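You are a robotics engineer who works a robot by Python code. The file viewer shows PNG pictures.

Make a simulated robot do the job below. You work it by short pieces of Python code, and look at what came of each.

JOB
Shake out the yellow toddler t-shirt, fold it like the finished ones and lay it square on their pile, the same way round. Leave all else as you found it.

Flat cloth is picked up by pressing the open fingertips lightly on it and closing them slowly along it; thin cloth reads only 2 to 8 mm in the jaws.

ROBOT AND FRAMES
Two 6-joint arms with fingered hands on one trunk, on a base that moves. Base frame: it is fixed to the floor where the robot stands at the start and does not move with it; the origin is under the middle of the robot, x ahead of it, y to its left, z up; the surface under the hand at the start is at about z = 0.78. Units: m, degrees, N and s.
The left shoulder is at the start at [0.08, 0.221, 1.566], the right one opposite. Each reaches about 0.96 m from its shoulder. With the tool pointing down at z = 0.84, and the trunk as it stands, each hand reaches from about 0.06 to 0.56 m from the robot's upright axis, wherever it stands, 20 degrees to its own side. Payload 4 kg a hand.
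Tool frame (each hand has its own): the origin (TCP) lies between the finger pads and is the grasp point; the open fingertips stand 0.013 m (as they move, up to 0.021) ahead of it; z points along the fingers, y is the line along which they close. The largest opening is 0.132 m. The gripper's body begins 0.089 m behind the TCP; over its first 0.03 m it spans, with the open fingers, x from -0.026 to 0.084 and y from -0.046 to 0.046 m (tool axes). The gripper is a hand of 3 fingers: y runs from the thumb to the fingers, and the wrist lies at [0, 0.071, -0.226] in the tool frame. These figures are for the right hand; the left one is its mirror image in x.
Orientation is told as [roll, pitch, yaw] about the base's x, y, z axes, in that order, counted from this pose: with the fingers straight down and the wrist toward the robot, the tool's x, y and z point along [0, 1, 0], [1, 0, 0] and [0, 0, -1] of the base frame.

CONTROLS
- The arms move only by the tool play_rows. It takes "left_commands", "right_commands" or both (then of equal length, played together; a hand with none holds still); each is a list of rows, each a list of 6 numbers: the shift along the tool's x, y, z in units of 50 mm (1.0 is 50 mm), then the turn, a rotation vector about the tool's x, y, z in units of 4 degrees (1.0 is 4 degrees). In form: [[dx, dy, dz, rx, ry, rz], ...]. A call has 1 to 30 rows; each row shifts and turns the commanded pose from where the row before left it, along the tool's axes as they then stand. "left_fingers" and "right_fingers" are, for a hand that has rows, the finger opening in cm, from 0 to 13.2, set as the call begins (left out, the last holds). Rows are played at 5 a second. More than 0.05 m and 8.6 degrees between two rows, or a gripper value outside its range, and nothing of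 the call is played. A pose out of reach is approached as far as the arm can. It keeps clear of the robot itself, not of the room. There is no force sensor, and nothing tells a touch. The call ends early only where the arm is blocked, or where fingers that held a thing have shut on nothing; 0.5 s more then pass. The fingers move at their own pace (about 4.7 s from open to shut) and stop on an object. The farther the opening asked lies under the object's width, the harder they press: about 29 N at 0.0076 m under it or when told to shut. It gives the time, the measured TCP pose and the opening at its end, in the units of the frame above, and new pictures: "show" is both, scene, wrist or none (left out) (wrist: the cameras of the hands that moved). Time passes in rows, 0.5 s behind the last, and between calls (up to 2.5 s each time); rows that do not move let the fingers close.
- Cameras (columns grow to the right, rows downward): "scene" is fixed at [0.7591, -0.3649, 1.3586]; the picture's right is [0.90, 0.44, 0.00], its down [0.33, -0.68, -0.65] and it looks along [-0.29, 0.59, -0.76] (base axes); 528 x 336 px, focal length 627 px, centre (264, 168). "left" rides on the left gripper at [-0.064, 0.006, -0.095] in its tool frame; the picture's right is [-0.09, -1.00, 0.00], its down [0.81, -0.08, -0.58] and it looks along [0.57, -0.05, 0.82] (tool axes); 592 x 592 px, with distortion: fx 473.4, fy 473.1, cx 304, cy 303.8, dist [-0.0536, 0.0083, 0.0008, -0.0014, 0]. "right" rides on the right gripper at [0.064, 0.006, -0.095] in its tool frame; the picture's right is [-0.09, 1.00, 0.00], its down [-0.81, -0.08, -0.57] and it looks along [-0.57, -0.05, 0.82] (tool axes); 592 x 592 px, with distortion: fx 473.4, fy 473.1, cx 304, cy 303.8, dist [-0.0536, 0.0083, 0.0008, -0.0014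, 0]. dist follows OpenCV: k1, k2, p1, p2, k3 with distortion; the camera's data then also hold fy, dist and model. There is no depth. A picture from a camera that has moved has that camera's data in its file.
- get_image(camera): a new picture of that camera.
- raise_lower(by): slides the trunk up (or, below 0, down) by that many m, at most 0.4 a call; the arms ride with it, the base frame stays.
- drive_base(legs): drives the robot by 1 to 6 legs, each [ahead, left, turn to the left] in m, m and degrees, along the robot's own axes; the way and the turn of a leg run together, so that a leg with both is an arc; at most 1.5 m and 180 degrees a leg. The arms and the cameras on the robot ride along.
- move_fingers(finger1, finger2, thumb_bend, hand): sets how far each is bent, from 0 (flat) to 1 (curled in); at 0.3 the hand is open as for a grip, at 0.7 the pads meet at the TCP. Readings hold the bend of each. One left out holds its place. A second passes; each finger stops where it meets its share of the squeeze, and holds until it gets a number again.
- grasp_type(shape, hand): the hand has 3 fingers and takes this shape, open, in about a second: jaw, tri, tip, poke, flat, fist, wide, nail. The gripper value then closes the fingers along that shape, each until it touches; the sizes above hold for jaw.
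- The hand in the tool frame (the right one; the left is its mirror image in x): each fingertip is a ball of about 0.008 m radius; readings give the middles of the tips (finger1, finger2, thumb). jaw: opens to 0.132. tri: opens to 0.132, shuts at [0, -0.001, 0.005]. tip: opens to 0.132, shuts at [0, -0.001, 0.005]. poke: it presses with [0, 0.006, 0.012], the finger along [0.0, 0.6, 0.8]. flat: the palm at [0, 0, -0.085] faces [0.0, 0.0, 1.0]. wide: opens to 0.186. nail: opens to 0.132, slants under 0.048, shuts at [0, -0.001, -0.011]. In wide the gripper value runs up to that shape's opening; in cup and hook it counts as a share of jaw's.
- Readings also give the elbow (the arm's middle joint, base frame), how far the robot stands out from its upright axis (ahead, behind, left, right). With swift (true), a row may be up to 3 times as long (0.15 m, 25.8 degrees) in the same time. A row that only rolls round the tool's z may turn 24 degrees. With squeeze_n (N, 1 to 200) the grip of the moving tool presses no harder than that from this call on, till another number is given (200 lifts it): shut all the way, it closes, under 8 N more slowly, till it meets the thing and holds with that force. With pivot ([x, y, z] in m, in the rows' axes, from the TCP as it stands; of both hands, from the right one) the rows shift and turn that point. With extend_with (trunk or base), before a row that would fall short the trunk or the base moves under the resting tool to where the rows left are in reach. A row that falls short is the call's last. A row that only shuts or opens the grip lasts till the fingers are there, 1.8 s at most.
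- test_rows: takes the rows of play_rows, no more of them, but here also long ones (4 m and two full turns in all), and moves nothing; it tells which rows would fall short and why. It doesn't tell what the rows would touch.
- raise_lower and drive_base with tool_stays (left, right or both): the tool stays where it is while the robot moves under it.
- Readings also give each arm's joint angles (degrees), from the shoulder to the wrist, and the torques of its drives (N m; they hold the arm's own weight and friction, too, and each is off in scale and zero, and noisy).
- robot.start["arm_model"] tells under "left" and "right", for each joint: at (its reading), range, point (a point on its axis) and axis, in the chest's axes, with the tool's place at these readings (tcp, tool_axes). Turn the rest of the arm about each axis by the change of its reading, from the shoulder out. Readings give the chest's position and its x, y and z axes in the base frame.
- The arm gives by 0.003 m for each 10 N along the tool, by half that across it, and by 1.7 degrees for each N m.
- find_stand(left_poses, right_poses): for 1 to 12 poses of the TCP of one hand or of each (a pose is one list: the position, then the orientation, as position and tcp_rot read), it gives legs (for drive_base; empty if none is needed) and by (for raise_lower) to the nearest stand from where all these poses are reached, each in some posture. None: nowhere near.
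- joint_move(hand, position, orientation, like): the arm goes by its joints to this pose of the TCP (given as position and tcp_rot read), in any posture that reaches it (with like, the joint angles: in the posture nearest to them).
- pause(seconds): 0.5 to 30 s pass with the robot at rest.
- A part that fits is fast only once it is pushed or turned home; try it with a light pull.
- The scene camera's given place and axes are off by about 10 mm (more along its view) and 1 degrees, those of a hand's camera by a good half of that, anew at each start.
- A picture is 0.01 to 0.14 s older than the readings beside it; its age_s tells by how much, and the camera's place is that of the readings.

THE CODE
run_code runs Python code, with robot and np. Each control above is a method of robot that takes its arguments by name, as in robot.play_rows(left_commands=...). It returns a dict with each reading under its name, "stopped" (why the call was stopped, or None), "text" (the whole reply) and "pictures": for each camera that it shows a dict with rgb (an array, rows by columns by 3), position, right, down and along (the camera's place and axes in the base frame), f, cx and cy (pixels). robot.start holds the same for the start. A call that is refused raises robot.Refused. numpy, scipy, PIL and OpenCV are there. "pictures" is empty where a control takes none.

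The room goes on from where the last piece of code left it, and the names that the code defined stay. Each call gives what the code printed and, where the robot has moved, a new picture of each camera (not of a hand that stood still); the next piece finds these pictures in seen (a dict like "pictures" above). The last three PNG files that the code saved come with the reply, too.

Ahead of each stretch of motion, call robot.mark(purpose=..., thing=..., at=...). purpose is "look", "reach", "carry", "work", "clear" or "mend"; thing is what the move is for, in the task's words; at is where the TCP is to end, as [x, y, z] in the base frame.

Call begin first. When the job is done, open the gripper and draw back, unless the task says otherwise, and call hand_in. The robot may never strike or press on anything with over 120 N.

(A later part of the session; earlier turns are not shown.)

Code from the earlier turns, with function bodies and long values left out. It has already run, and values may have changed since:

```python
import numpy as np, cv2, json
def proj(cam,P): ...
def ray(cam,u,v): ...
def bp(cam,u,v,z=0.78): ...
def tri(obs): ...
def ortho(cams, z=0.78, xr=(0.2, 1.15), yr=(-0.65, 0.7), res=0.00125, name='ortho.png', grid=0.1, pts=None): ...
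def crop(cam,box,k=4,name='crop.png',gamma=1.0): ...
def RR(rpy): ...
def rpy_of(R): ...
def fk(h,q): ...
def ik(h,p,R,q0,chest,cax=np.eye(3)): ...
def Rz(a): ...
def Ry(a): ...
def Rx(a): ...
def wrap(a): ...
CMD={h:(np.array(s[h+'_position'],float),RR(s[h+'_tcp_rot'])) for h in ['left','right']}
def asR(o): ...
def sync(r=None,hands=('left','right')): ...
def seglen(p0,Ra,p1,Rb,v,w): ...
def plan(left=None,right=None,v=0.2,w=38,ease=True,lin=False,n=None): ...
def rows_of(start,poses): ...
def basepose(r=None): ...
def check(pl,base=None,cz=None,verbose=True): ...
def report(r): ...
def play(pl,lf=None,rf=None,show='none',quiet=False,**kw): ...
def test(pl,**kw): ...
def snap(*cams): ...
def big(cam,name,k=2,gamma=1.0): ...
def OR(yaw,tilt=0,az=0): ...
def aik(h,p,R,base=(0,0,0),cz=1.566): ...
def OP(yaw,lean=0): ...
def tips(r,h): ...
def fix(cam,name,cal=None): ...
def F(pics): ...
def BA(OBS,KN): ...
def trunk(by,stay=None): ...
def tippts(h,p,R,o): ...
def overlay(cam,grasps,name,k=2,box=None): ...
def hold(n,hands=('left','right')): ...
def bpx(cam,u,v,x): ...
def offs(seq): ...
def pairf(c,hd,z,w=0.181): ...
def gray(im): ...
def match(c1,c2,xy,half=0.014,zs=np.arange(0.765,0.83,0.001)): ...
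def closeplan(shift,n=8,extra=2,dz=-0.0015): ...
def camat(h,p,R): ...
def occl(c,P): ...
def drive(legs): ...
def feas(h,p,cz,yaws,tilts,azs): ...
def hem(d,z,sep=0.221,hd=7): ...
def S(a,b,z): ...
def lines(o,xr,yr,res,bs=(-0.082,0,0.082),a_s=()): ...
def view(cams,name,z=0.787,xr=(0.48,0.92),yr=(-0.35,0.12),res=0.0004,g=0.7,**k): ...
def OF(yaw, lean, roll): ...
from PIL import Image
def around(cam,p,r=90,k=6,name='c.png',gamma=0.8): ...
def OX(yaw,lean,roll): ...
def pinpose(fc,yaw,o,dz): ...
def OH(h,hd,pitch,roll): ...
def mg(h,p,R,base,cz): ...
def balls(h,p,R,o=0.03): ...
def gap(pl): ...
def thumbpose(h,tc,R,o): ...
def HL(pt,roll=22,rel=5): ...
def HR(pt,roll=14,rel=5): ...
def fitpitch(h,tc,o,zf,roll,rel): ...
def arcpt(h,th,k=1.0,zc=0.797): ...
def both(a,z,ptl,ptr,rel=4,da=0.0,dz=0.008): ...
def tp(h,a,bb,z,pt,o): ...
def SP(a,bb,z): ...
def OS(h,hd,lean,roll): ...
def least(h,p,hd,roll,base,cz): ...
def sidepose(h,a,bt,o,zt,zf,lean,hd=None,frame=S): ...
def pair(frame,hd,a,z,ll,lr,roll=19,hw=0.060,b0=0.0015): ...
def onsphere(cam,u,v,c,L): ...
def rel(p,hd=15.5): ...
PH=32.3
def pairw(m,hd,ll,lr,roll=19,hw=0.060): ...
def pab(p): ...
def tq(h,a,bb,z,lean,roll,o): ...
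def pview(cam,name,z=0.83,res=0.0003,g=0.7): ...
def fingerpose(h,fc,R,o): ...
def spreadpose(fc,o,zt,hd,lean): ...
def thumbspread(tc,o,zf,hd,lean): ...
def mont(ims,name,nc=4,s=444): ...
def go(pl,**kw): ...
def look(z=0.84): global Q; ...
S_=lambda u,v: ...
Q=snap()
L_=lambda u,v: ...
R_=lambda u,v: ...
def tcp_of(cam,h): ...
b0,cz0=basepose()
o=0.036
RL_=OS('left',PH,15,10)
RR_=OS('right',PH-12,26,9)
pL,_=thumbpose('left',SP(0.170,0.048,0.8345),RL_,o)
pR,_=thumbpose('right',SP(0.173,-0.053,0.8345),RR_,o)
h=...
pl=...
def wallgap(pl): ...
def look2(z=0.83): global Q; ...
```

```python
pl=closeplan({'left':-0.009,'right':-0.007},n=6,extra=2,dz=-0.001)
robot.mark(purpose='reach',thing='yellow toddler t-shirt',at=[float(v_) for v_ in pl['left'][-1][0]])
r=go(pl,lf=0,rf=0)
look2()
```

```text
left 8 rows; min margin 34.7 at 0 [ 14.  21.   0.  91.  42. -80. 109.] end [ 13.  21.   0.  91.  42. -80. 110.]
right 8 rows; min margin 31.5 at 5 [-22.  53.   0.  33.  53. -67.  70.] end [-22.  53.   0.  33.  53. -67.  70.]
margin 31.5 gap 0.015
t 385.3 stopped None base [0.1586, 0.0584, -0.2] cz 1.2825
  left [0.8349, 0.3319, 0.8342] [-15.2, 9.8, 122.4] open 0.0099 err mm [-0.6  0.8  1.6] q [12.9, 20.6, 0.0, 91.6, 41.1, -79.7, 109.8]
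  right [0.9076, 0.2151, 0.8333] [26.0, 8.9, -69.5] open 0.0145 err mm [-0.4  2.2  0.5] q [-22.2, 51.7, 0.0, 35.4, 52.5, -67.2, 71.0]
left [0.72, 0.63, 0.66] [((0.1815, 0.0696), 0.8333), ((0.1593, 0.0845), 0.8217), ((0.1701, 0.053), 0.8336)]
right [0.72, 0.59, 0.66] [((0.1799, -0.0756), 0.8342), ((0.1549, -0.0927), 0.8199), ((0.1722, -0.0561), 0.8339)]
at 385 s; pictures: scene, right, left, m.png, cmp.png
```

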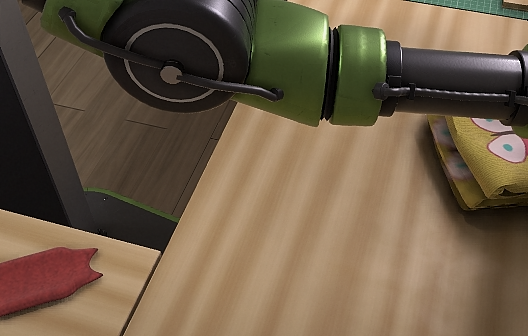

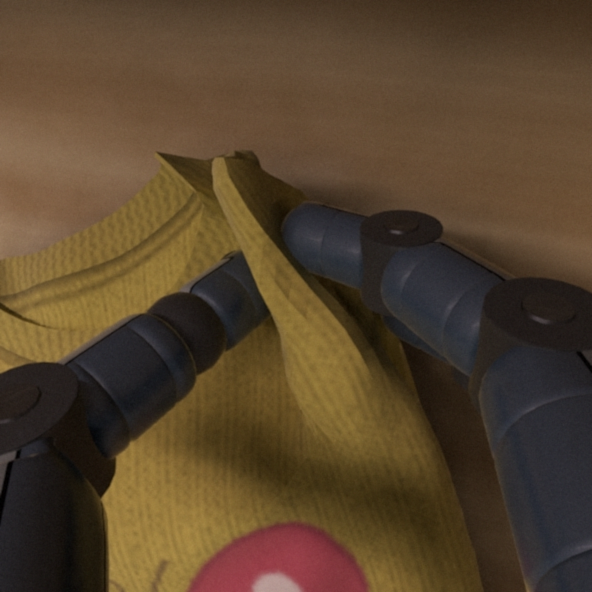

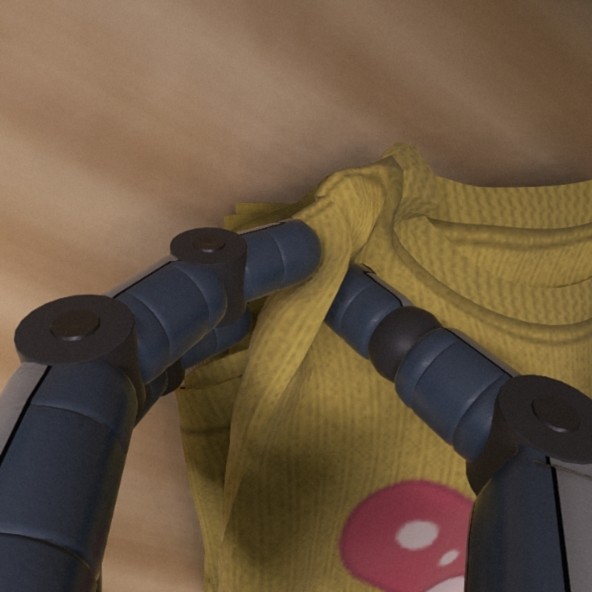

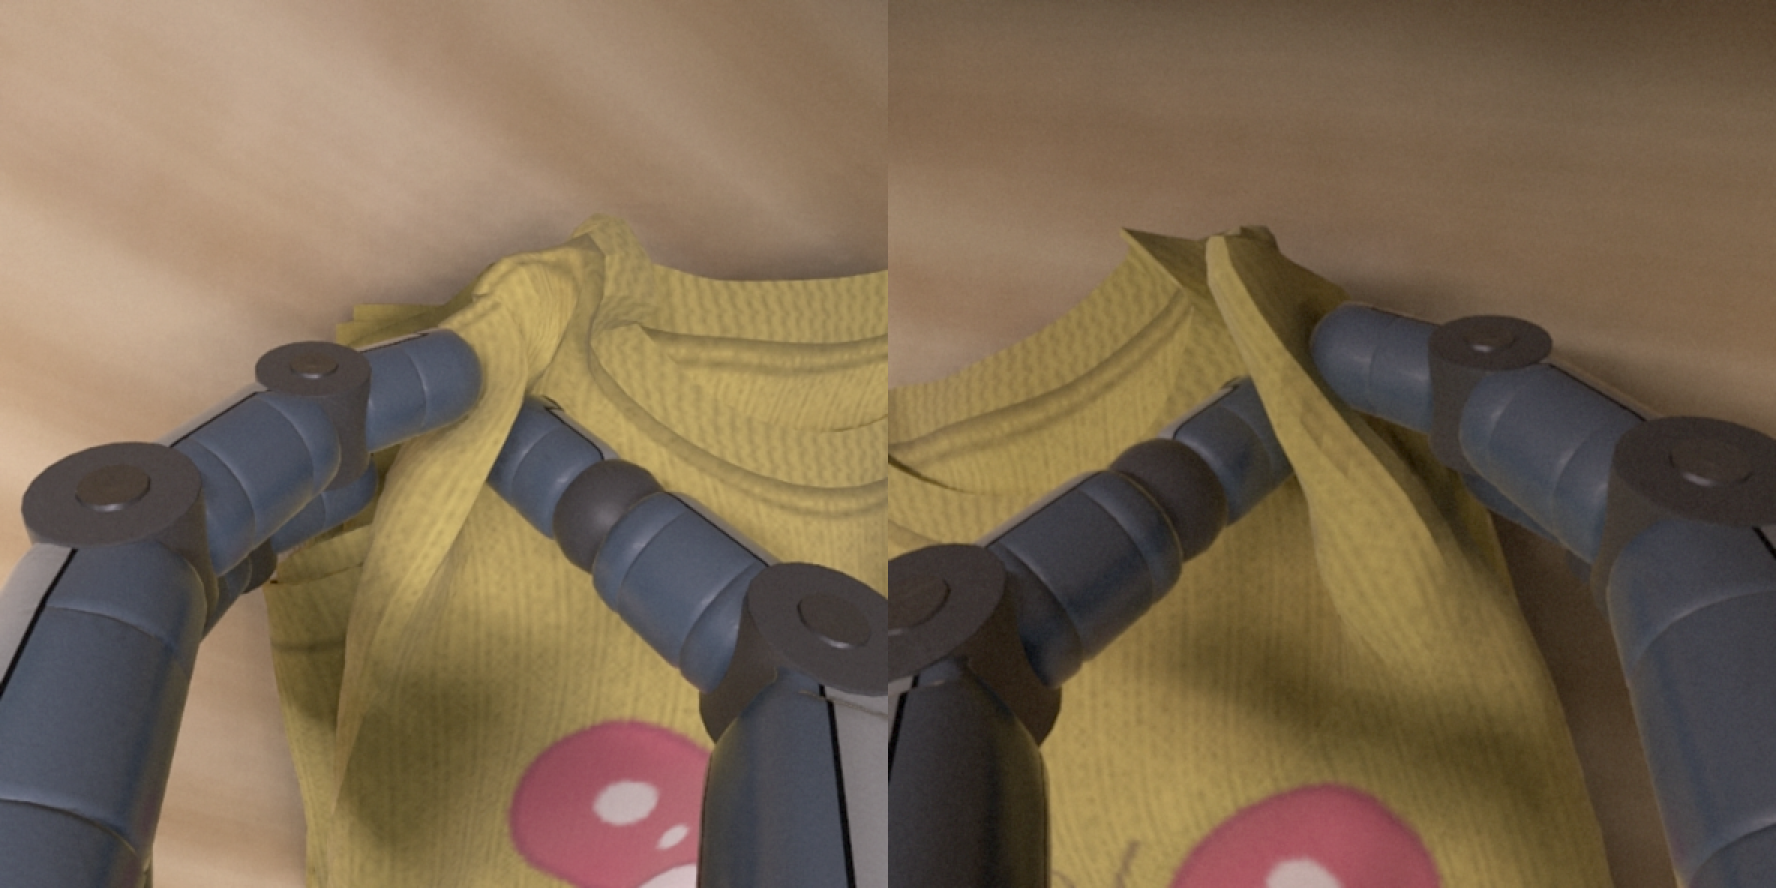

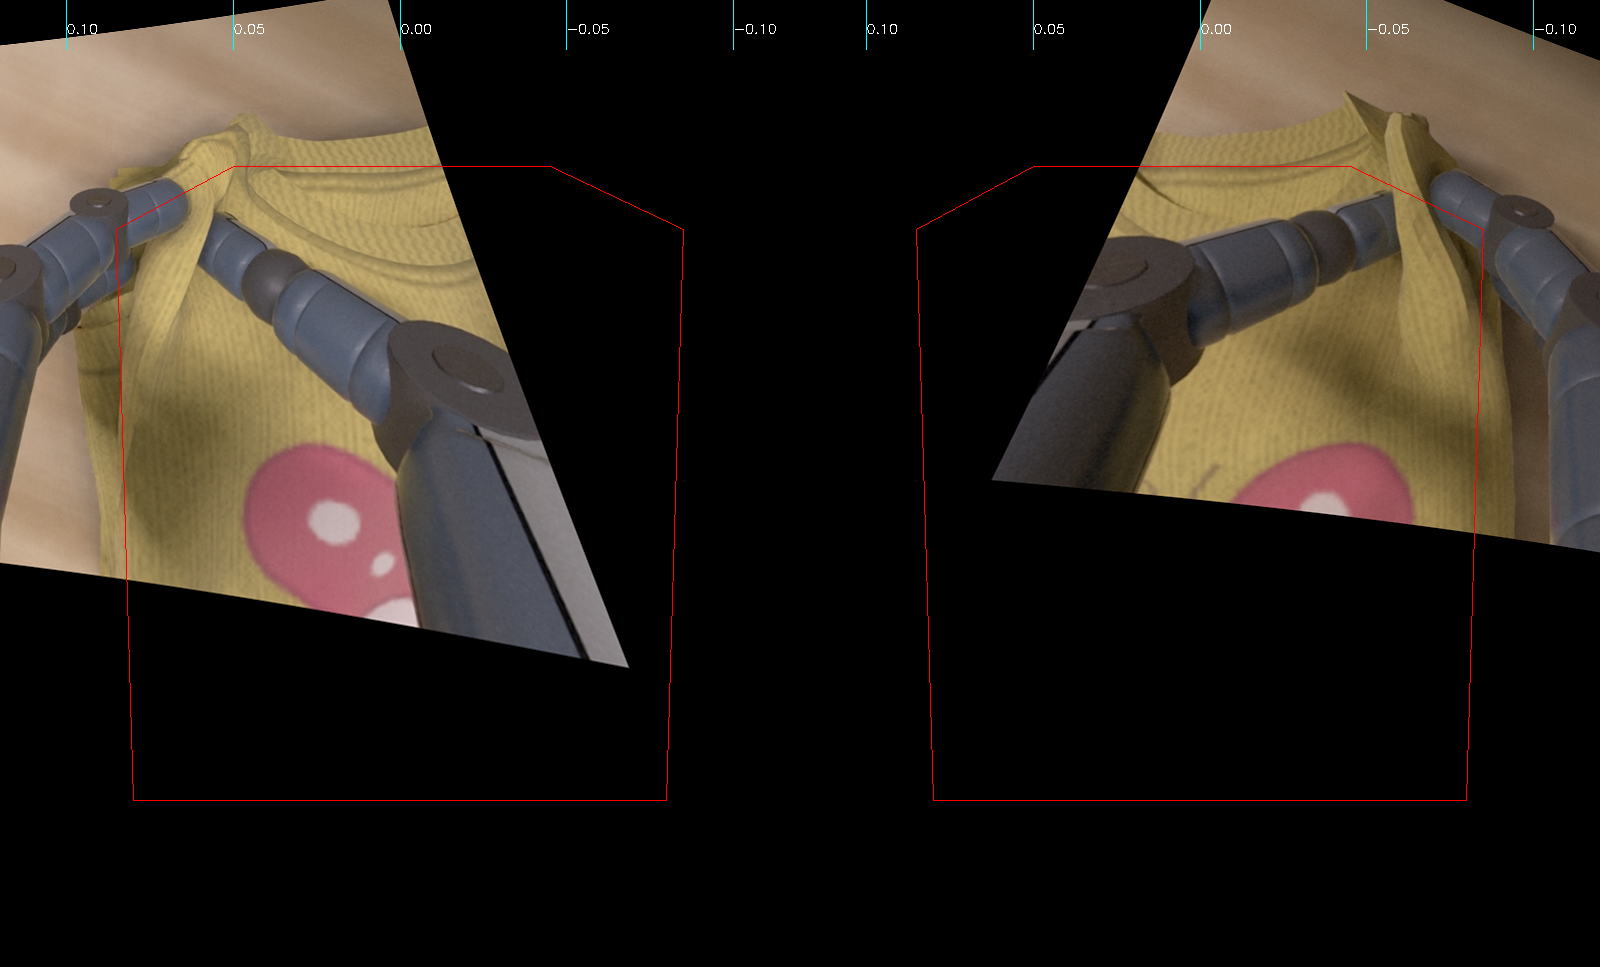

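```python
r=robot.move_fingers(finger2=0.59,hand='left')
r=robot.move_fingers(finger2=0.55,hand='right')
report(r)
for h in ('left','right'): print(h,r[h+'_bend'],[(tuple(map(float,pab(t))),round(float(t[2]),4)) for t in tips(r,h)])
ua=np.array([np.cos(np.radians(PH)),np.sin(np.radians(PH)),0]); ub=np.array([-ua[1],ua[0],0])
pl=plan(left=[(CMD['left'][0]+[0,0,0.02]-0.005*ua+0.001*ub,CMD['left'][1])],right=[(CMD['right'][0]+[0,0,0.02]-0.005*ua-0.001*ub,CMD['right'][1])],n=3)
robot.mark(purpose='work',thing='yellow toddler t-shirt',at=[float(v_) for v_ in pl['left'][-1][0]])
r=go(pl)
look2(0.84)
```

```text
t 388.5 stopped None base [0.1586, 0.0584, -0.2] cz 1.2825
  left [0.835, 0.331, 0.8337] [-15.2, 9.9, 122.5] open 0.0046 err mm [-0.5 -0.1  1.1] q [12.8, 20.5, 0.0, 91.6, 41.3, -79.5, 109.8]
  right [0.9072, 0.216, 0.8337] [26.0, 9.1, -69.5] open 0.0052 err mm [-0.8  3.1  0.9] q [-22.2, 51.7, 0.0, 35.5, 52.7, -67.2, 71.1]
left [0.72, 0.59, 0.66] [((0.1819, 0.0688), 0.8321), ((0.1583, 0.0905), 0.8205), ((0.1699, 0.0528), 0.8332)]
right [0.72, 0.55, 0.67] [((0.1796, -0.076), 0.8338), ((0.1537, -0.0982), 0.8195), ((0.1726, -0.0563), 0.8333)]
left 3 rows; min margin 32.9 at 2 [ 13.  21.   0.  94.  41. -82. 112.] end [ 13.  21.   0.  94.  41. -82. 112.]
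right 3 rows; min margin 34.6 at 0 [-22.  52.   0.  37.  52. -68.  72.] end [-22.  50.   0.  42.  51. -70.  75.]
margin 32.9 gap 0.016
t 389.7 stopped None base [0.1586, 0.0584, -0.2] cz 1.2825
  left [0.8308, 0.3299, 0.8525] [-15.1, 9.9, 122.5] open 0.0043 err mm [ 0.1  0.6 -0.1] q [12.8, 20.6, 0.0, 94.7, 40.8, -82.0, 112.1]
  right [0.9035, 0.2118, 0.8511] [25.8, 8.9, -69.6] open 0.0052 err mm [-0.8  2.4 -1.7] q [-22.1, 49.2, 0.0, 43.2, 50.9, -70.7, 75.6]
left [0.72, 0.59, 0.66] [((0.1777, 0.0702), 0.8509), ((0.1541, 0.0918), 0.8393), ((0.1658, 0.0542), 0.852)]
right [0.72, 0.55, 0.67] [((0.175, -0.0773), 0.8511), ((0.1483, -0.0998), 0.837), ((0.1672, -0.0578), 0.8506)]
at 390 s; pictures: scene, right, left, m.png, cmp.png
```

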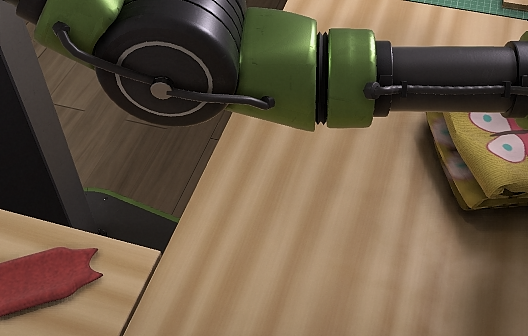

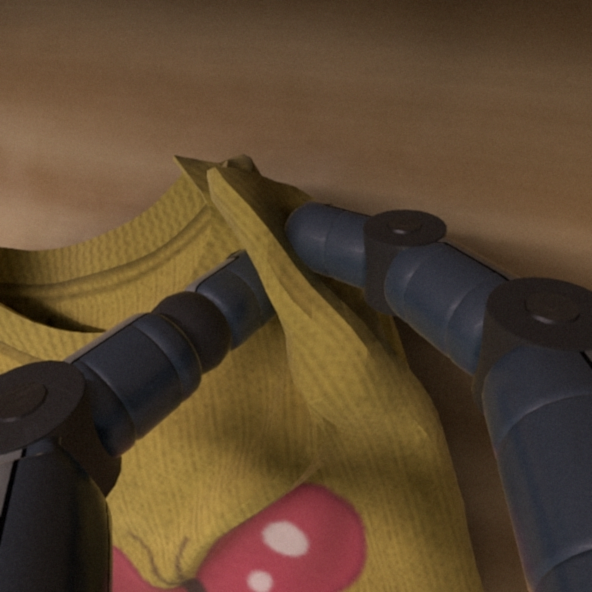

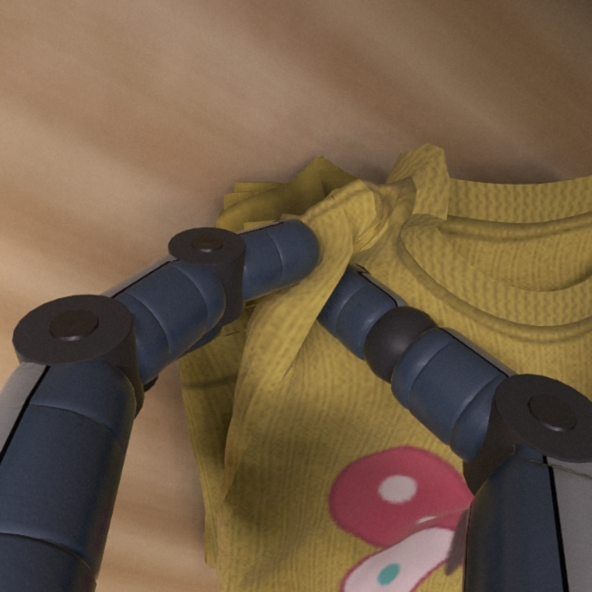

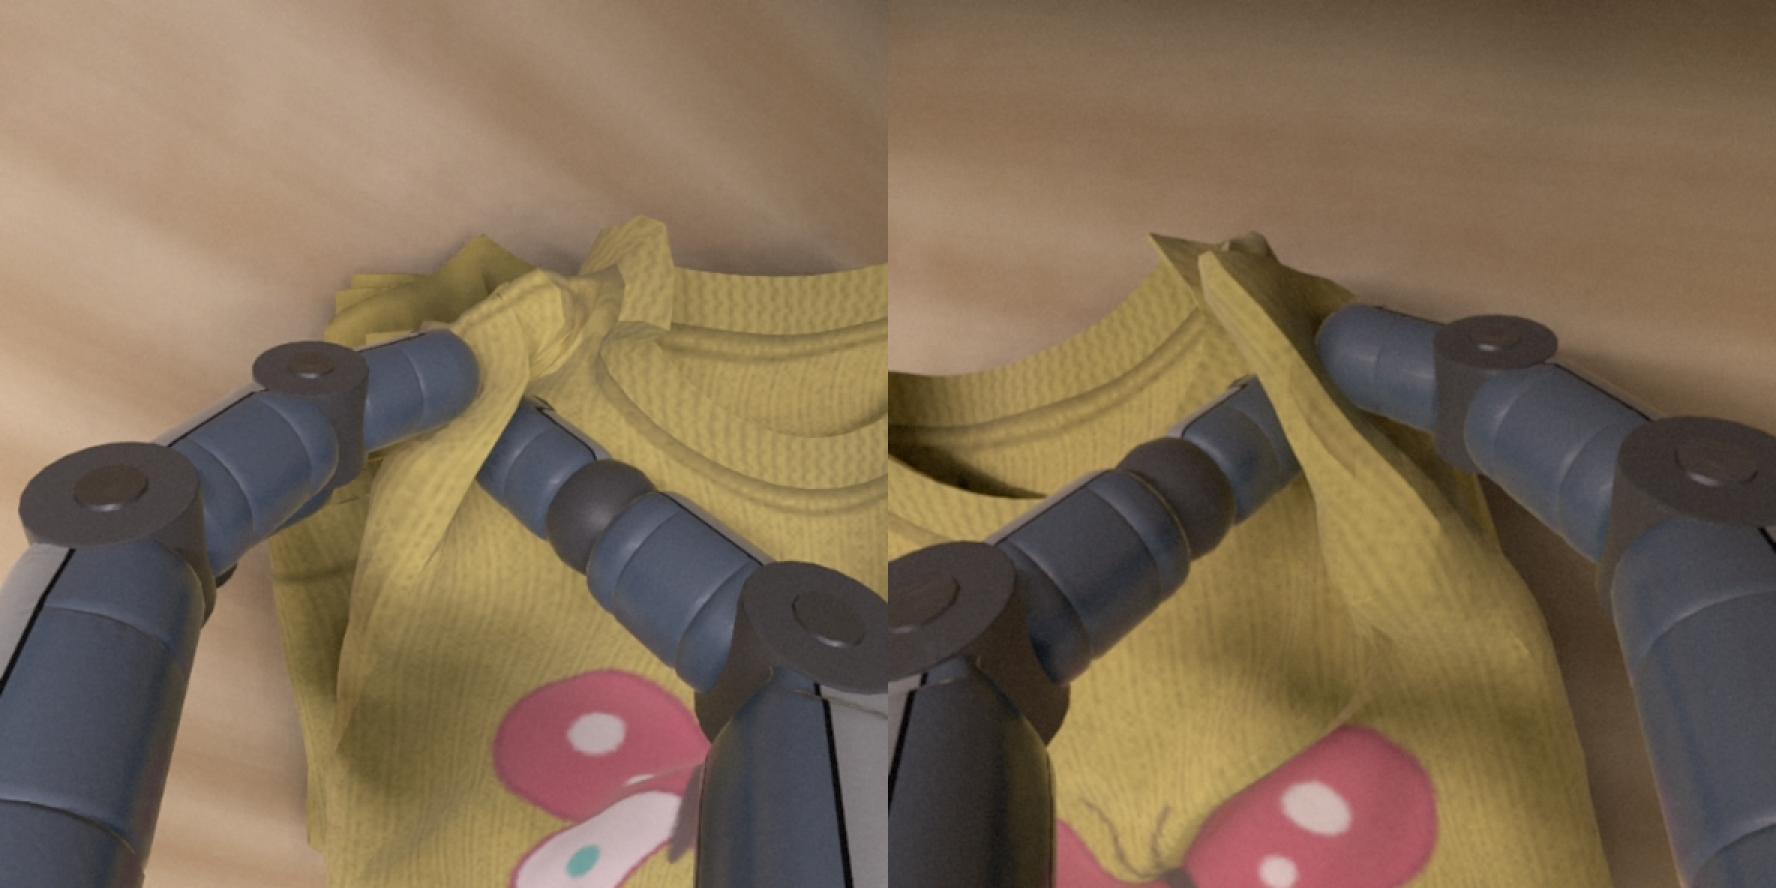

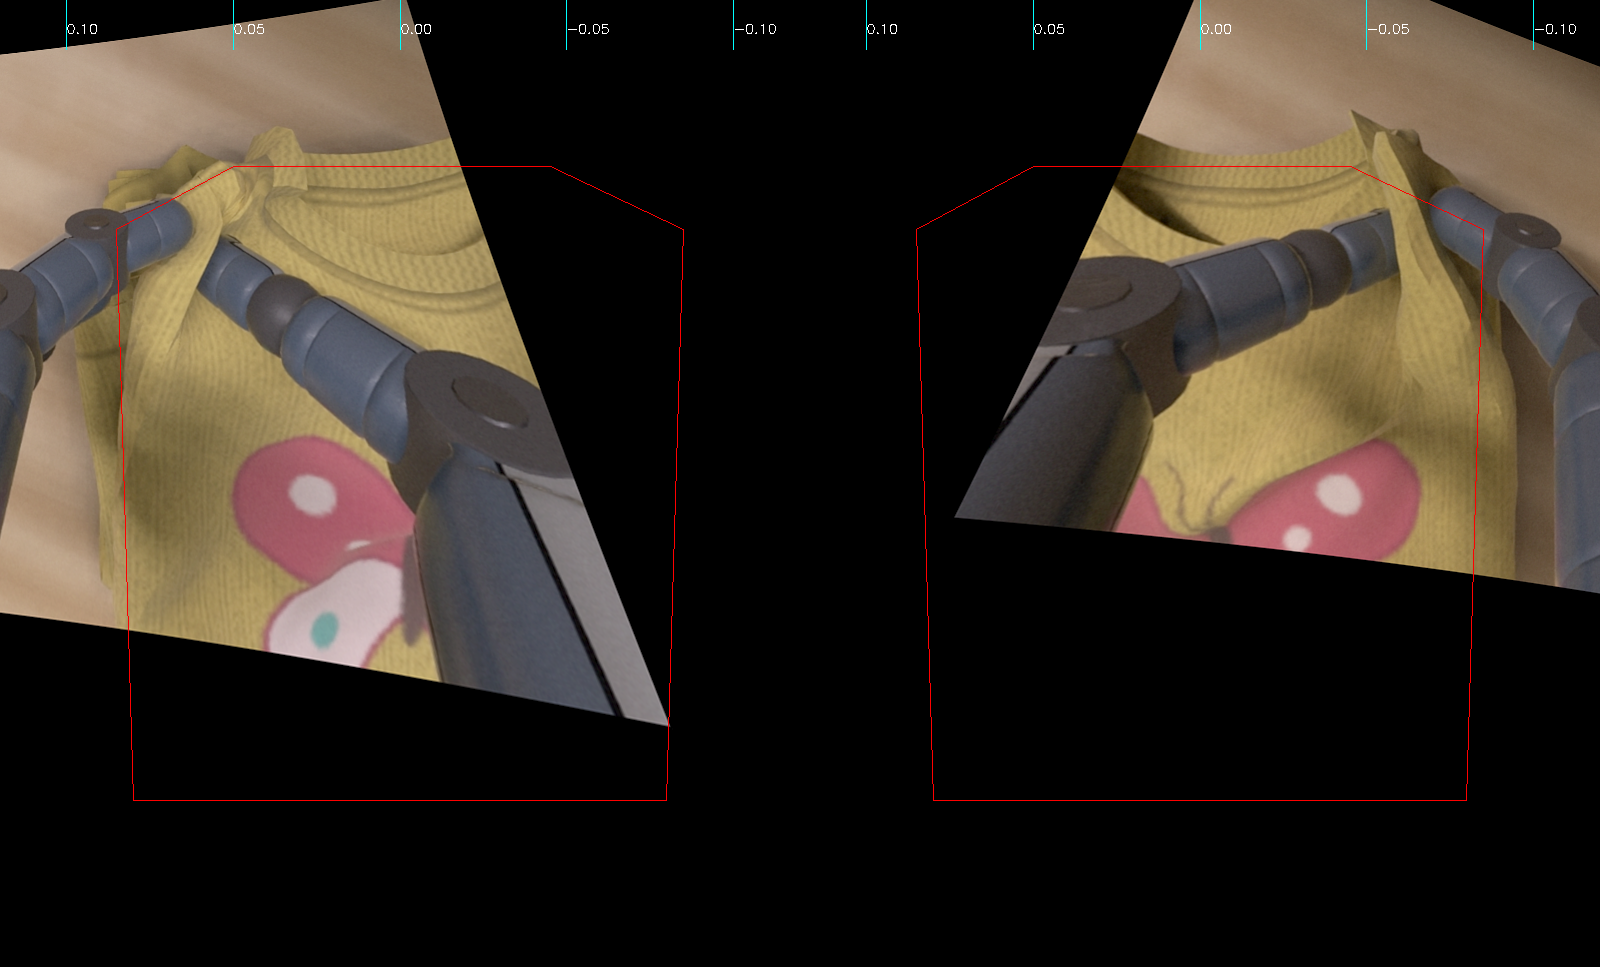

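```python
PIN={h:np.mean(np.array(r[h+'_fingertips'])[[0,2]],0) for h in ('left','right')}
def pinpose(h,a_,b_,z_,lean,roll=None,dy=None):
    Rm=OS(h,PH+({'left':0,'right':-12}[h] if dy is None else dy),lean,{'left':10,'right':9}[h] if roll is None else roll)
    return SP(a_,b_,z_)-Rm@PIN[h],Rm
for h in PIN: 
    c_=CMD[h][0]+CMD[h][1]@PIN[h]; print(h,pab(c_),c_[2])
WP=[(0.145,0.910,25,32),(0.088,0.960,35,38),(0.005,0.972,42,42)]
pl=plan(left=[pinpose('left',a_,0.063,z_,l1,12) for a_,z_,l1,l2 in WP],right=[pinpose('right',a_,-0.071,z_+0.001,l2,13) for a_,z_,l1,l2 in WP],v=0.11,w=26)
print(check(pl),gap(pl))
if check(pl,verbose=False)>2 and gap(pl).min()>0.008:
    robot.mark(purpose='work',thing='yellow toddler t-shirt',at=[float(v_) for v_ in pl['left'][-1][0]])
    r=go(pl)
    look2(0.825)
```

```text
left [0.1713 0.0616] 0.8515654588547074
right [ 0.1705 -0.0701] 0.8526224597137468
left 12 rows; min margin 6.1 at 11 [ -6.  -6.   0. 141.  16. -72. 122.] end [ -6.  -6.   0. 141.  16. -72. 122.]
right 12 rows; min margin 31.4 at 11 [-17.  18.   0. 111.  52. -84.  92.] end [-17.  18.   0. 111.  52. -84.  92.]
6.103254922638371 [0.018 0.019 0.021 0.021 0.021 0.021 0.02  0.02  0.019 0.019 0.019 0.019]
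left 12 rows; min margin 6.1 at 11 [ -6.  -6.   0. 141.  16. -72. 122.] end [ -6.  -6.   0. 141.  16. -72. 122.]
right 12 rows; min margin 31.4 at 11 [-17.  18.   0. 111.  52. -84.  92.] end [-17.  18.   0. 111.  52. -84.  92.]
margin 6.1 gap 0.018
t 392.8 stopped None base [0.1586, 0.0584, -0.2] cz 1.2825
  left [0.6901, 0.24, 0.9692] [-41.9, 12.0, 122.4] open 0.0043 err mm [ 0.4 -0.9 -0.2] q [-6.9, -6.1, 0.0, 140.9, 15.4, -71.3, 121.7]
  right [0.764, 0.1222, 0.9709] [41.6, 12.8, -69.4] open 0.0052 err mm [-0.8  1.6  0.1] q [-17.5, 17.7, 0.0, 111.0, 51.7, -84.0, 92.1]
left [0.72, 0.59, 0.66] [((0.0098, 0.0705), 0.9735), ((-0.0077, 0.0898), 0.9516), ((-0.0001, 0.0535), 0.9701)]
right [0.72, 0.55, 0.67] [((0.0085, -0.079), 0.9742), ((-0.0144, -0.1002), 0.9529), ((0.002, -0.0593), 0.9719)]
at 393 s; pictures: scene, right, left, m.png, cmp.png
```

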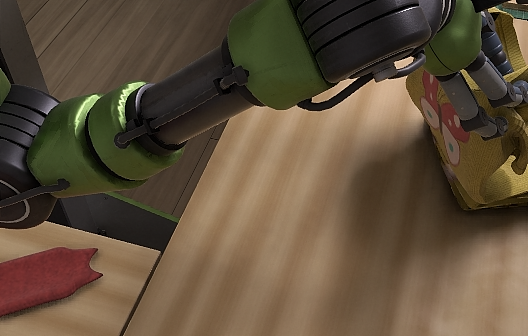

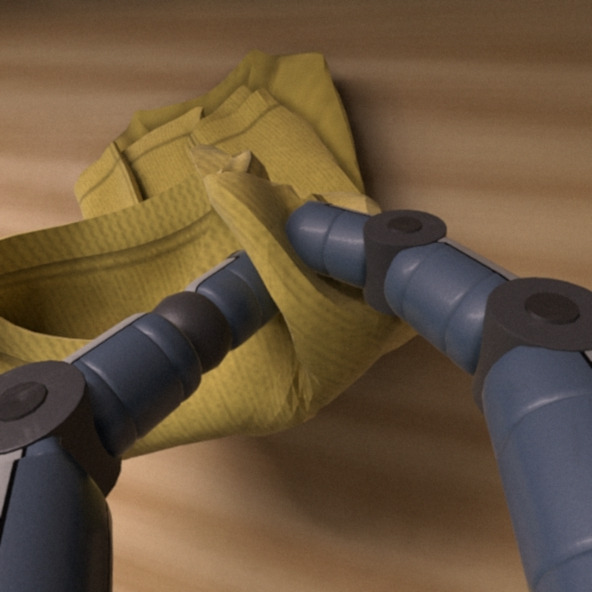

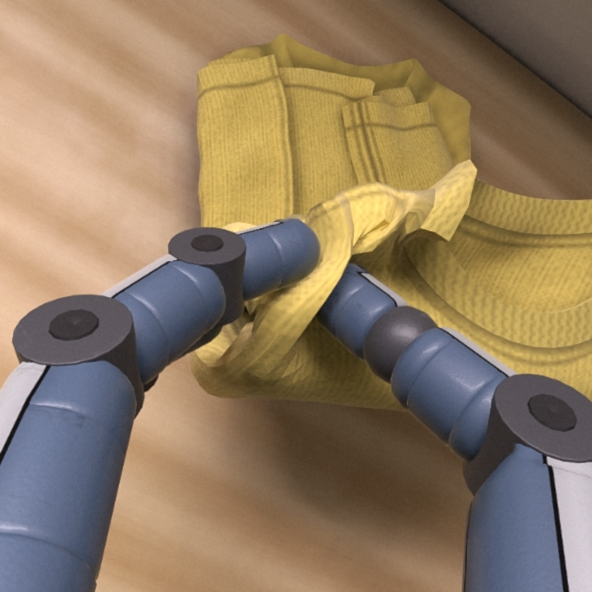

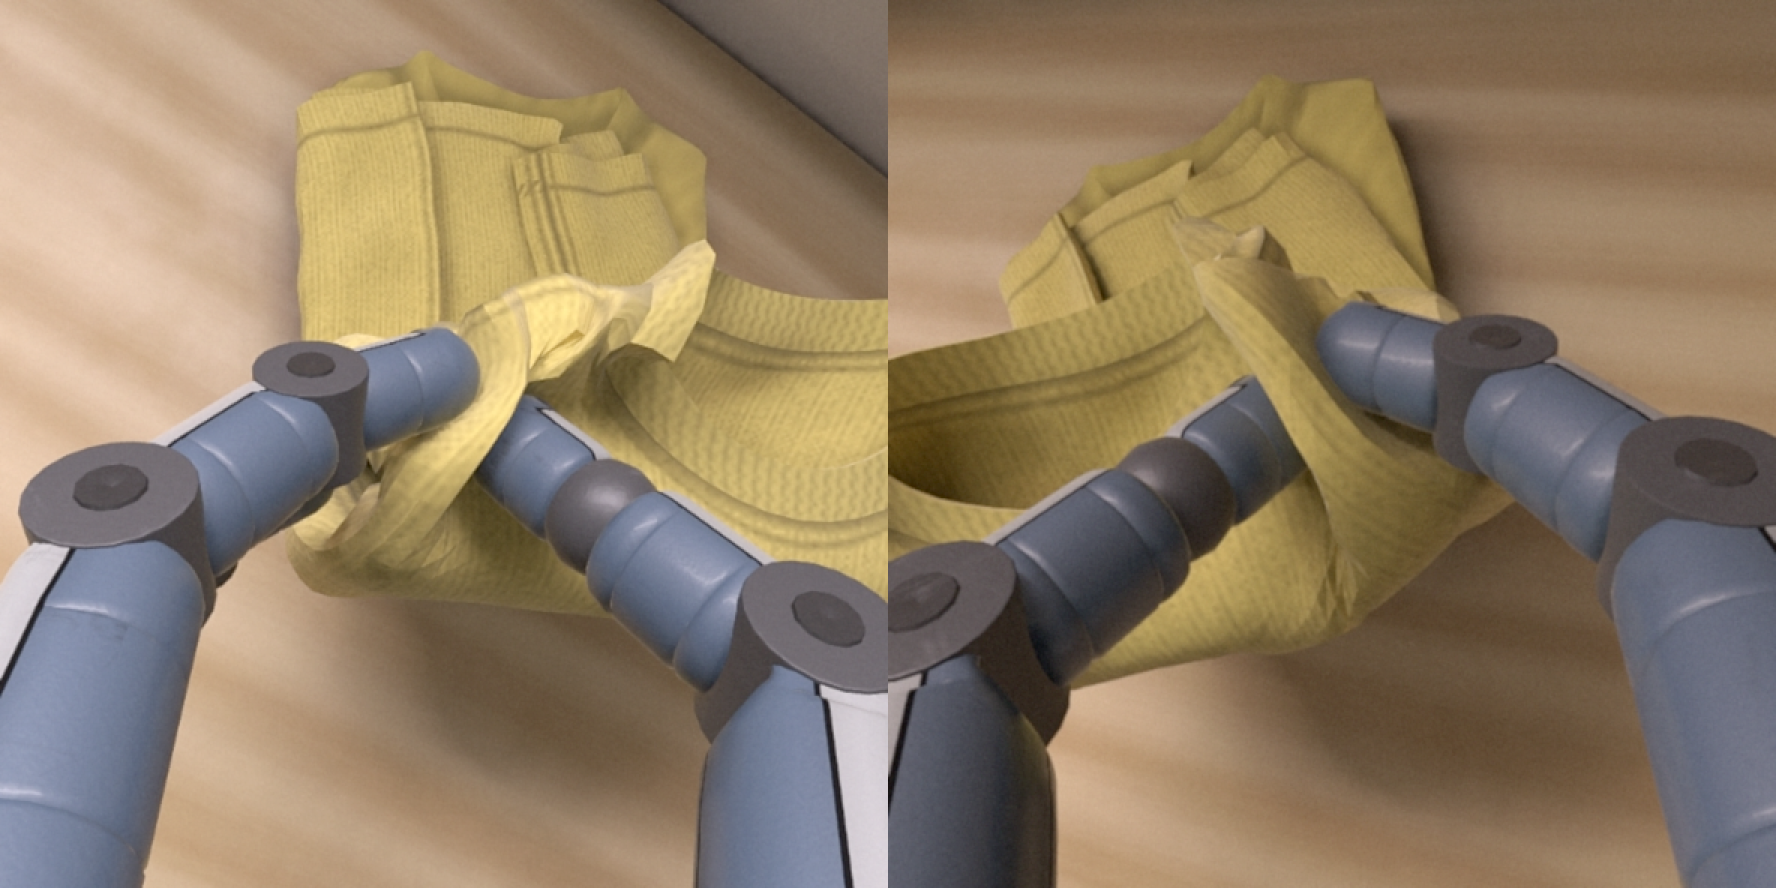

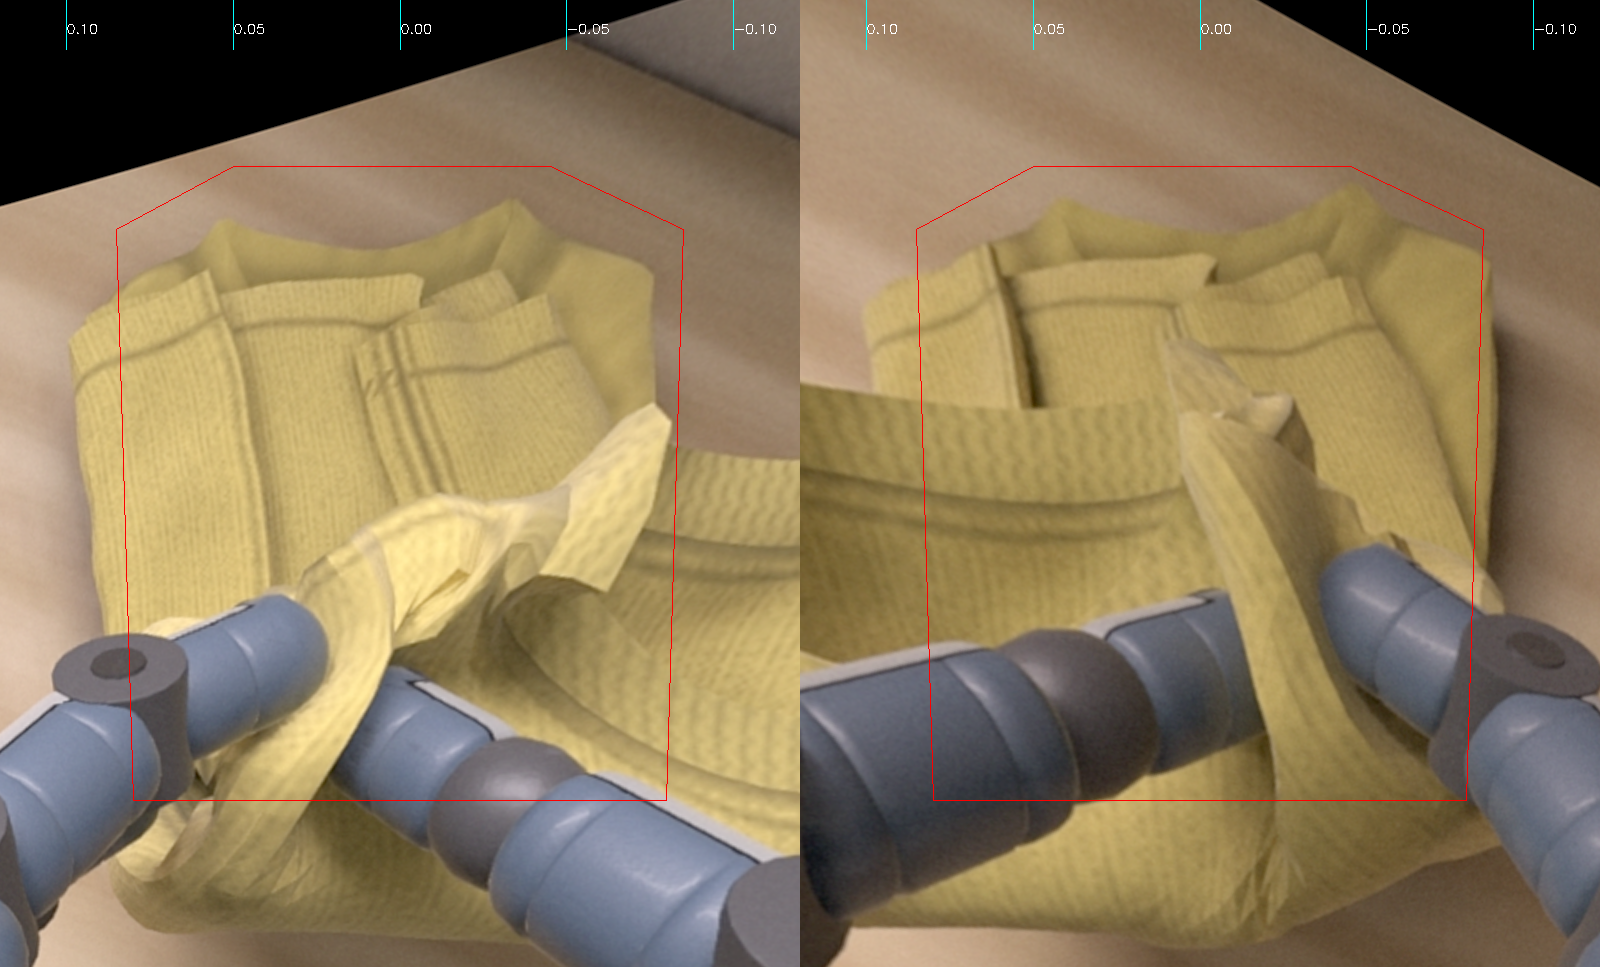

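```python
WP=[(0.070,0.951,32,36),(0.115,0.910,20,30),(0.135,0.868,12,25),(0.147,0.845,7,22)]
pl=plan(left=[pinpose('left',a_,0.066,z_,l1,11) for a_,z_,l1,l2 in WP],right=[pinpose('right',a_-0.001,-0.069,z_+0.001,l2,11) for a_,z_,l1,l2 in WP],v=[0.10,0.10,0.08,0.05],w=26)
print(check(pl),gap(pl))
if check(pl,verbose=False)>2 and gap(pl).min()>0.008:
    robot.mark(purpose='work',thing='yellow toddler t-shirt',at=[float(v_) for v_ in pl['left'][-1][0]])
    r=go(pl)
    look2(0.835)
```

```text
left 13 rows; min margin 7.6 at 0 [ -4.  -4.   0. 139.  18. -74. 121.] end [ 14.  22.   0.  93.  45. -88. 116.]
right 13 rows; min margin 31.3 at 1 [-19.  23.   0. 103.  51. -84.  92.] end [-21.  47.   0.  46.  52. -75.  79.]
7.555223530087375 [0.019 0.019 0.019 0.02  0.02  0.021 0.021 0.022 0.022 0.022 0.023 0.023
 0.023]
left 13 rows; min margin 7.6 at 0 [ -4.  -4.   0. 139.  18. -74. 121.] end [ 14.  22.   0.  93.  45. -88. 116.]
right 13 rows; min margin 31.3 at 1 [-19.  23.   0. 103.  51. -84.  92.] end [-21.  47.   0.  46.  52. -75.  79.]
margin 7.6 gap 0.019
t 396.1 stopped None base [0.1586, 0.0584, -0.2] cz 1.2825
  left [0.8079, 0.3204, 0.8474] [-7.0, 11.0, 122.5] open 0.0041 err mm [-0.1  0.1  0.5] q [14.0, 21.1, 0.0, 93.8, 44.9, -87.5, 115.9]
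  right [0.8819, 0.1994, 0.8454] [22.0, 10.8, -69.2] open 0.0052 err mm [-1.2  2.3 -1.1] q [-21.0, 46.5, 0.0, 47.8, 52.0, -75.7, 79.0]
left [0.72, 0.59, 0.66] [((0.153, 0.074), 0.8439), ((0.1286, 0.096), 0.8352), ((0.141, 0.0583), 0.847)]
right [0.72, 0.55, 0.67] [((0.1503, -0.0759), 0.8444), ((0.1231, -0.0983), 0.8309), ((0.1421, -0.0567), 0.8453)]
at 396 s; pictures: scene, right, left, m.png, cmp.png
```

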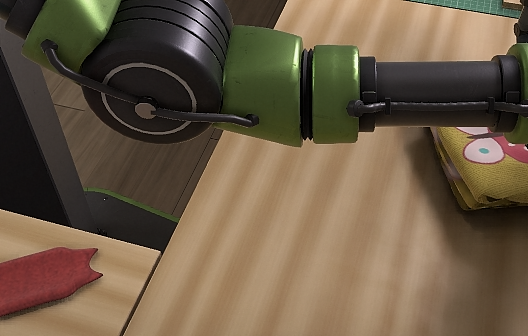

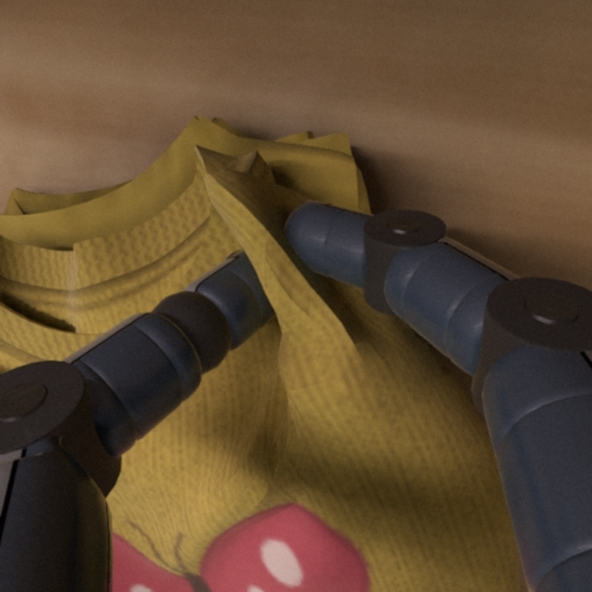

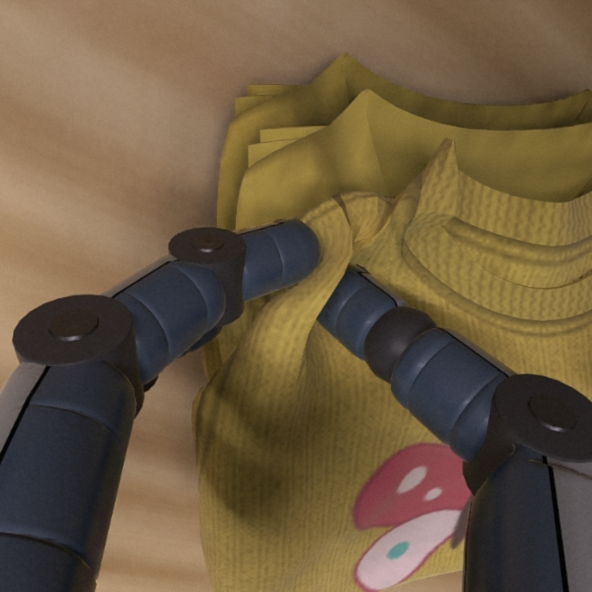

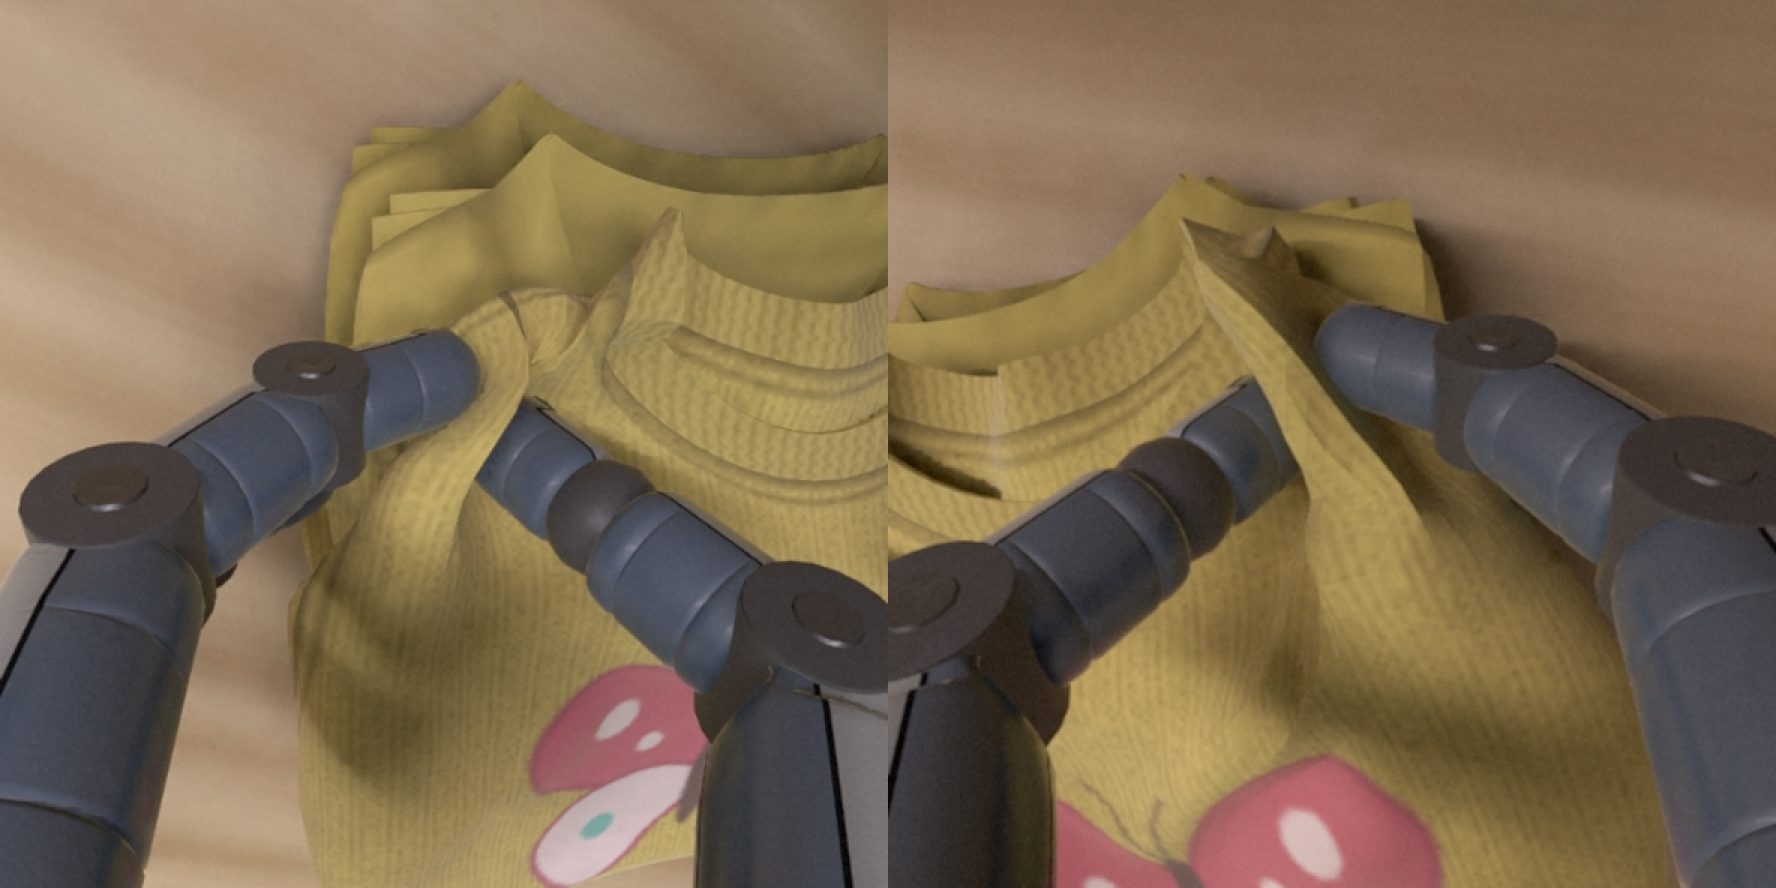

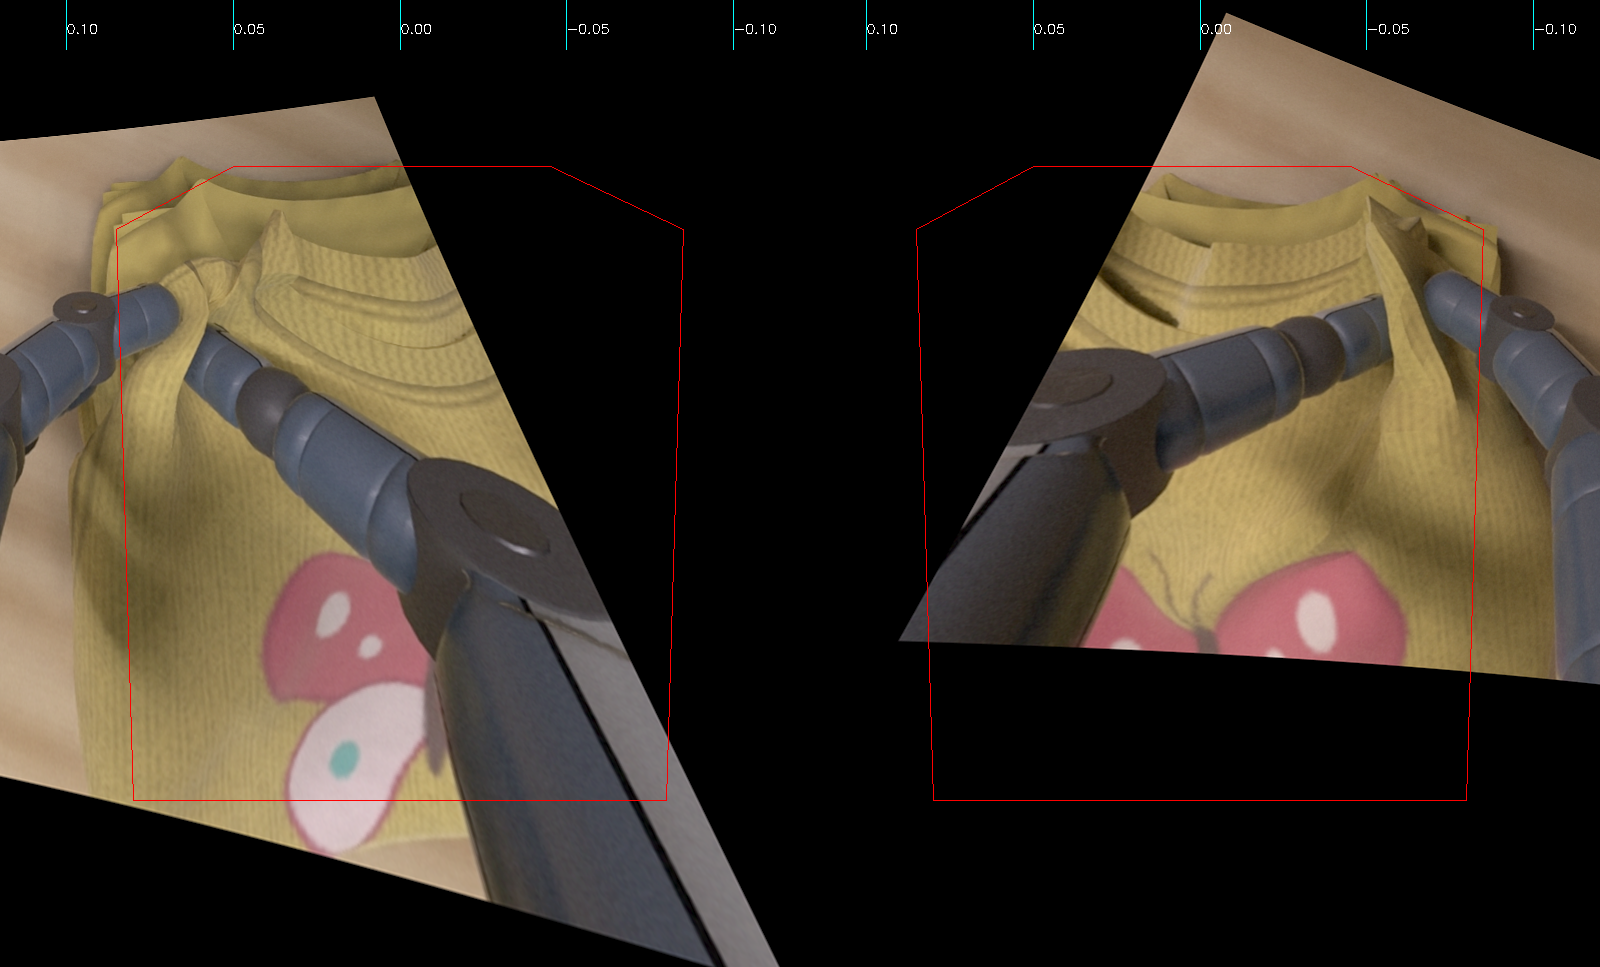

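```python
crop(Q['scene'],(400,100,528,220),8,'s.png',0.8)
im=np.array(Image.open('s.png'))
for z_,col in ((0.815,(255,0,0)),(0.83,(0,0,255))):
    pts=np.array([(proj(Q['scene'],SP(a_,b_,z_))-[400,100])*8 for a_,b_ in [(0.171,0.085),(0,0.08),(0,-0.08),(0.171,-0.085)]]).astype(np.int32)
    cv2.polylines(im,[pts],False,col,1)
Image.fromarray(im).save('s.png')
```

```text
at 396 s; pictures: s.png
```

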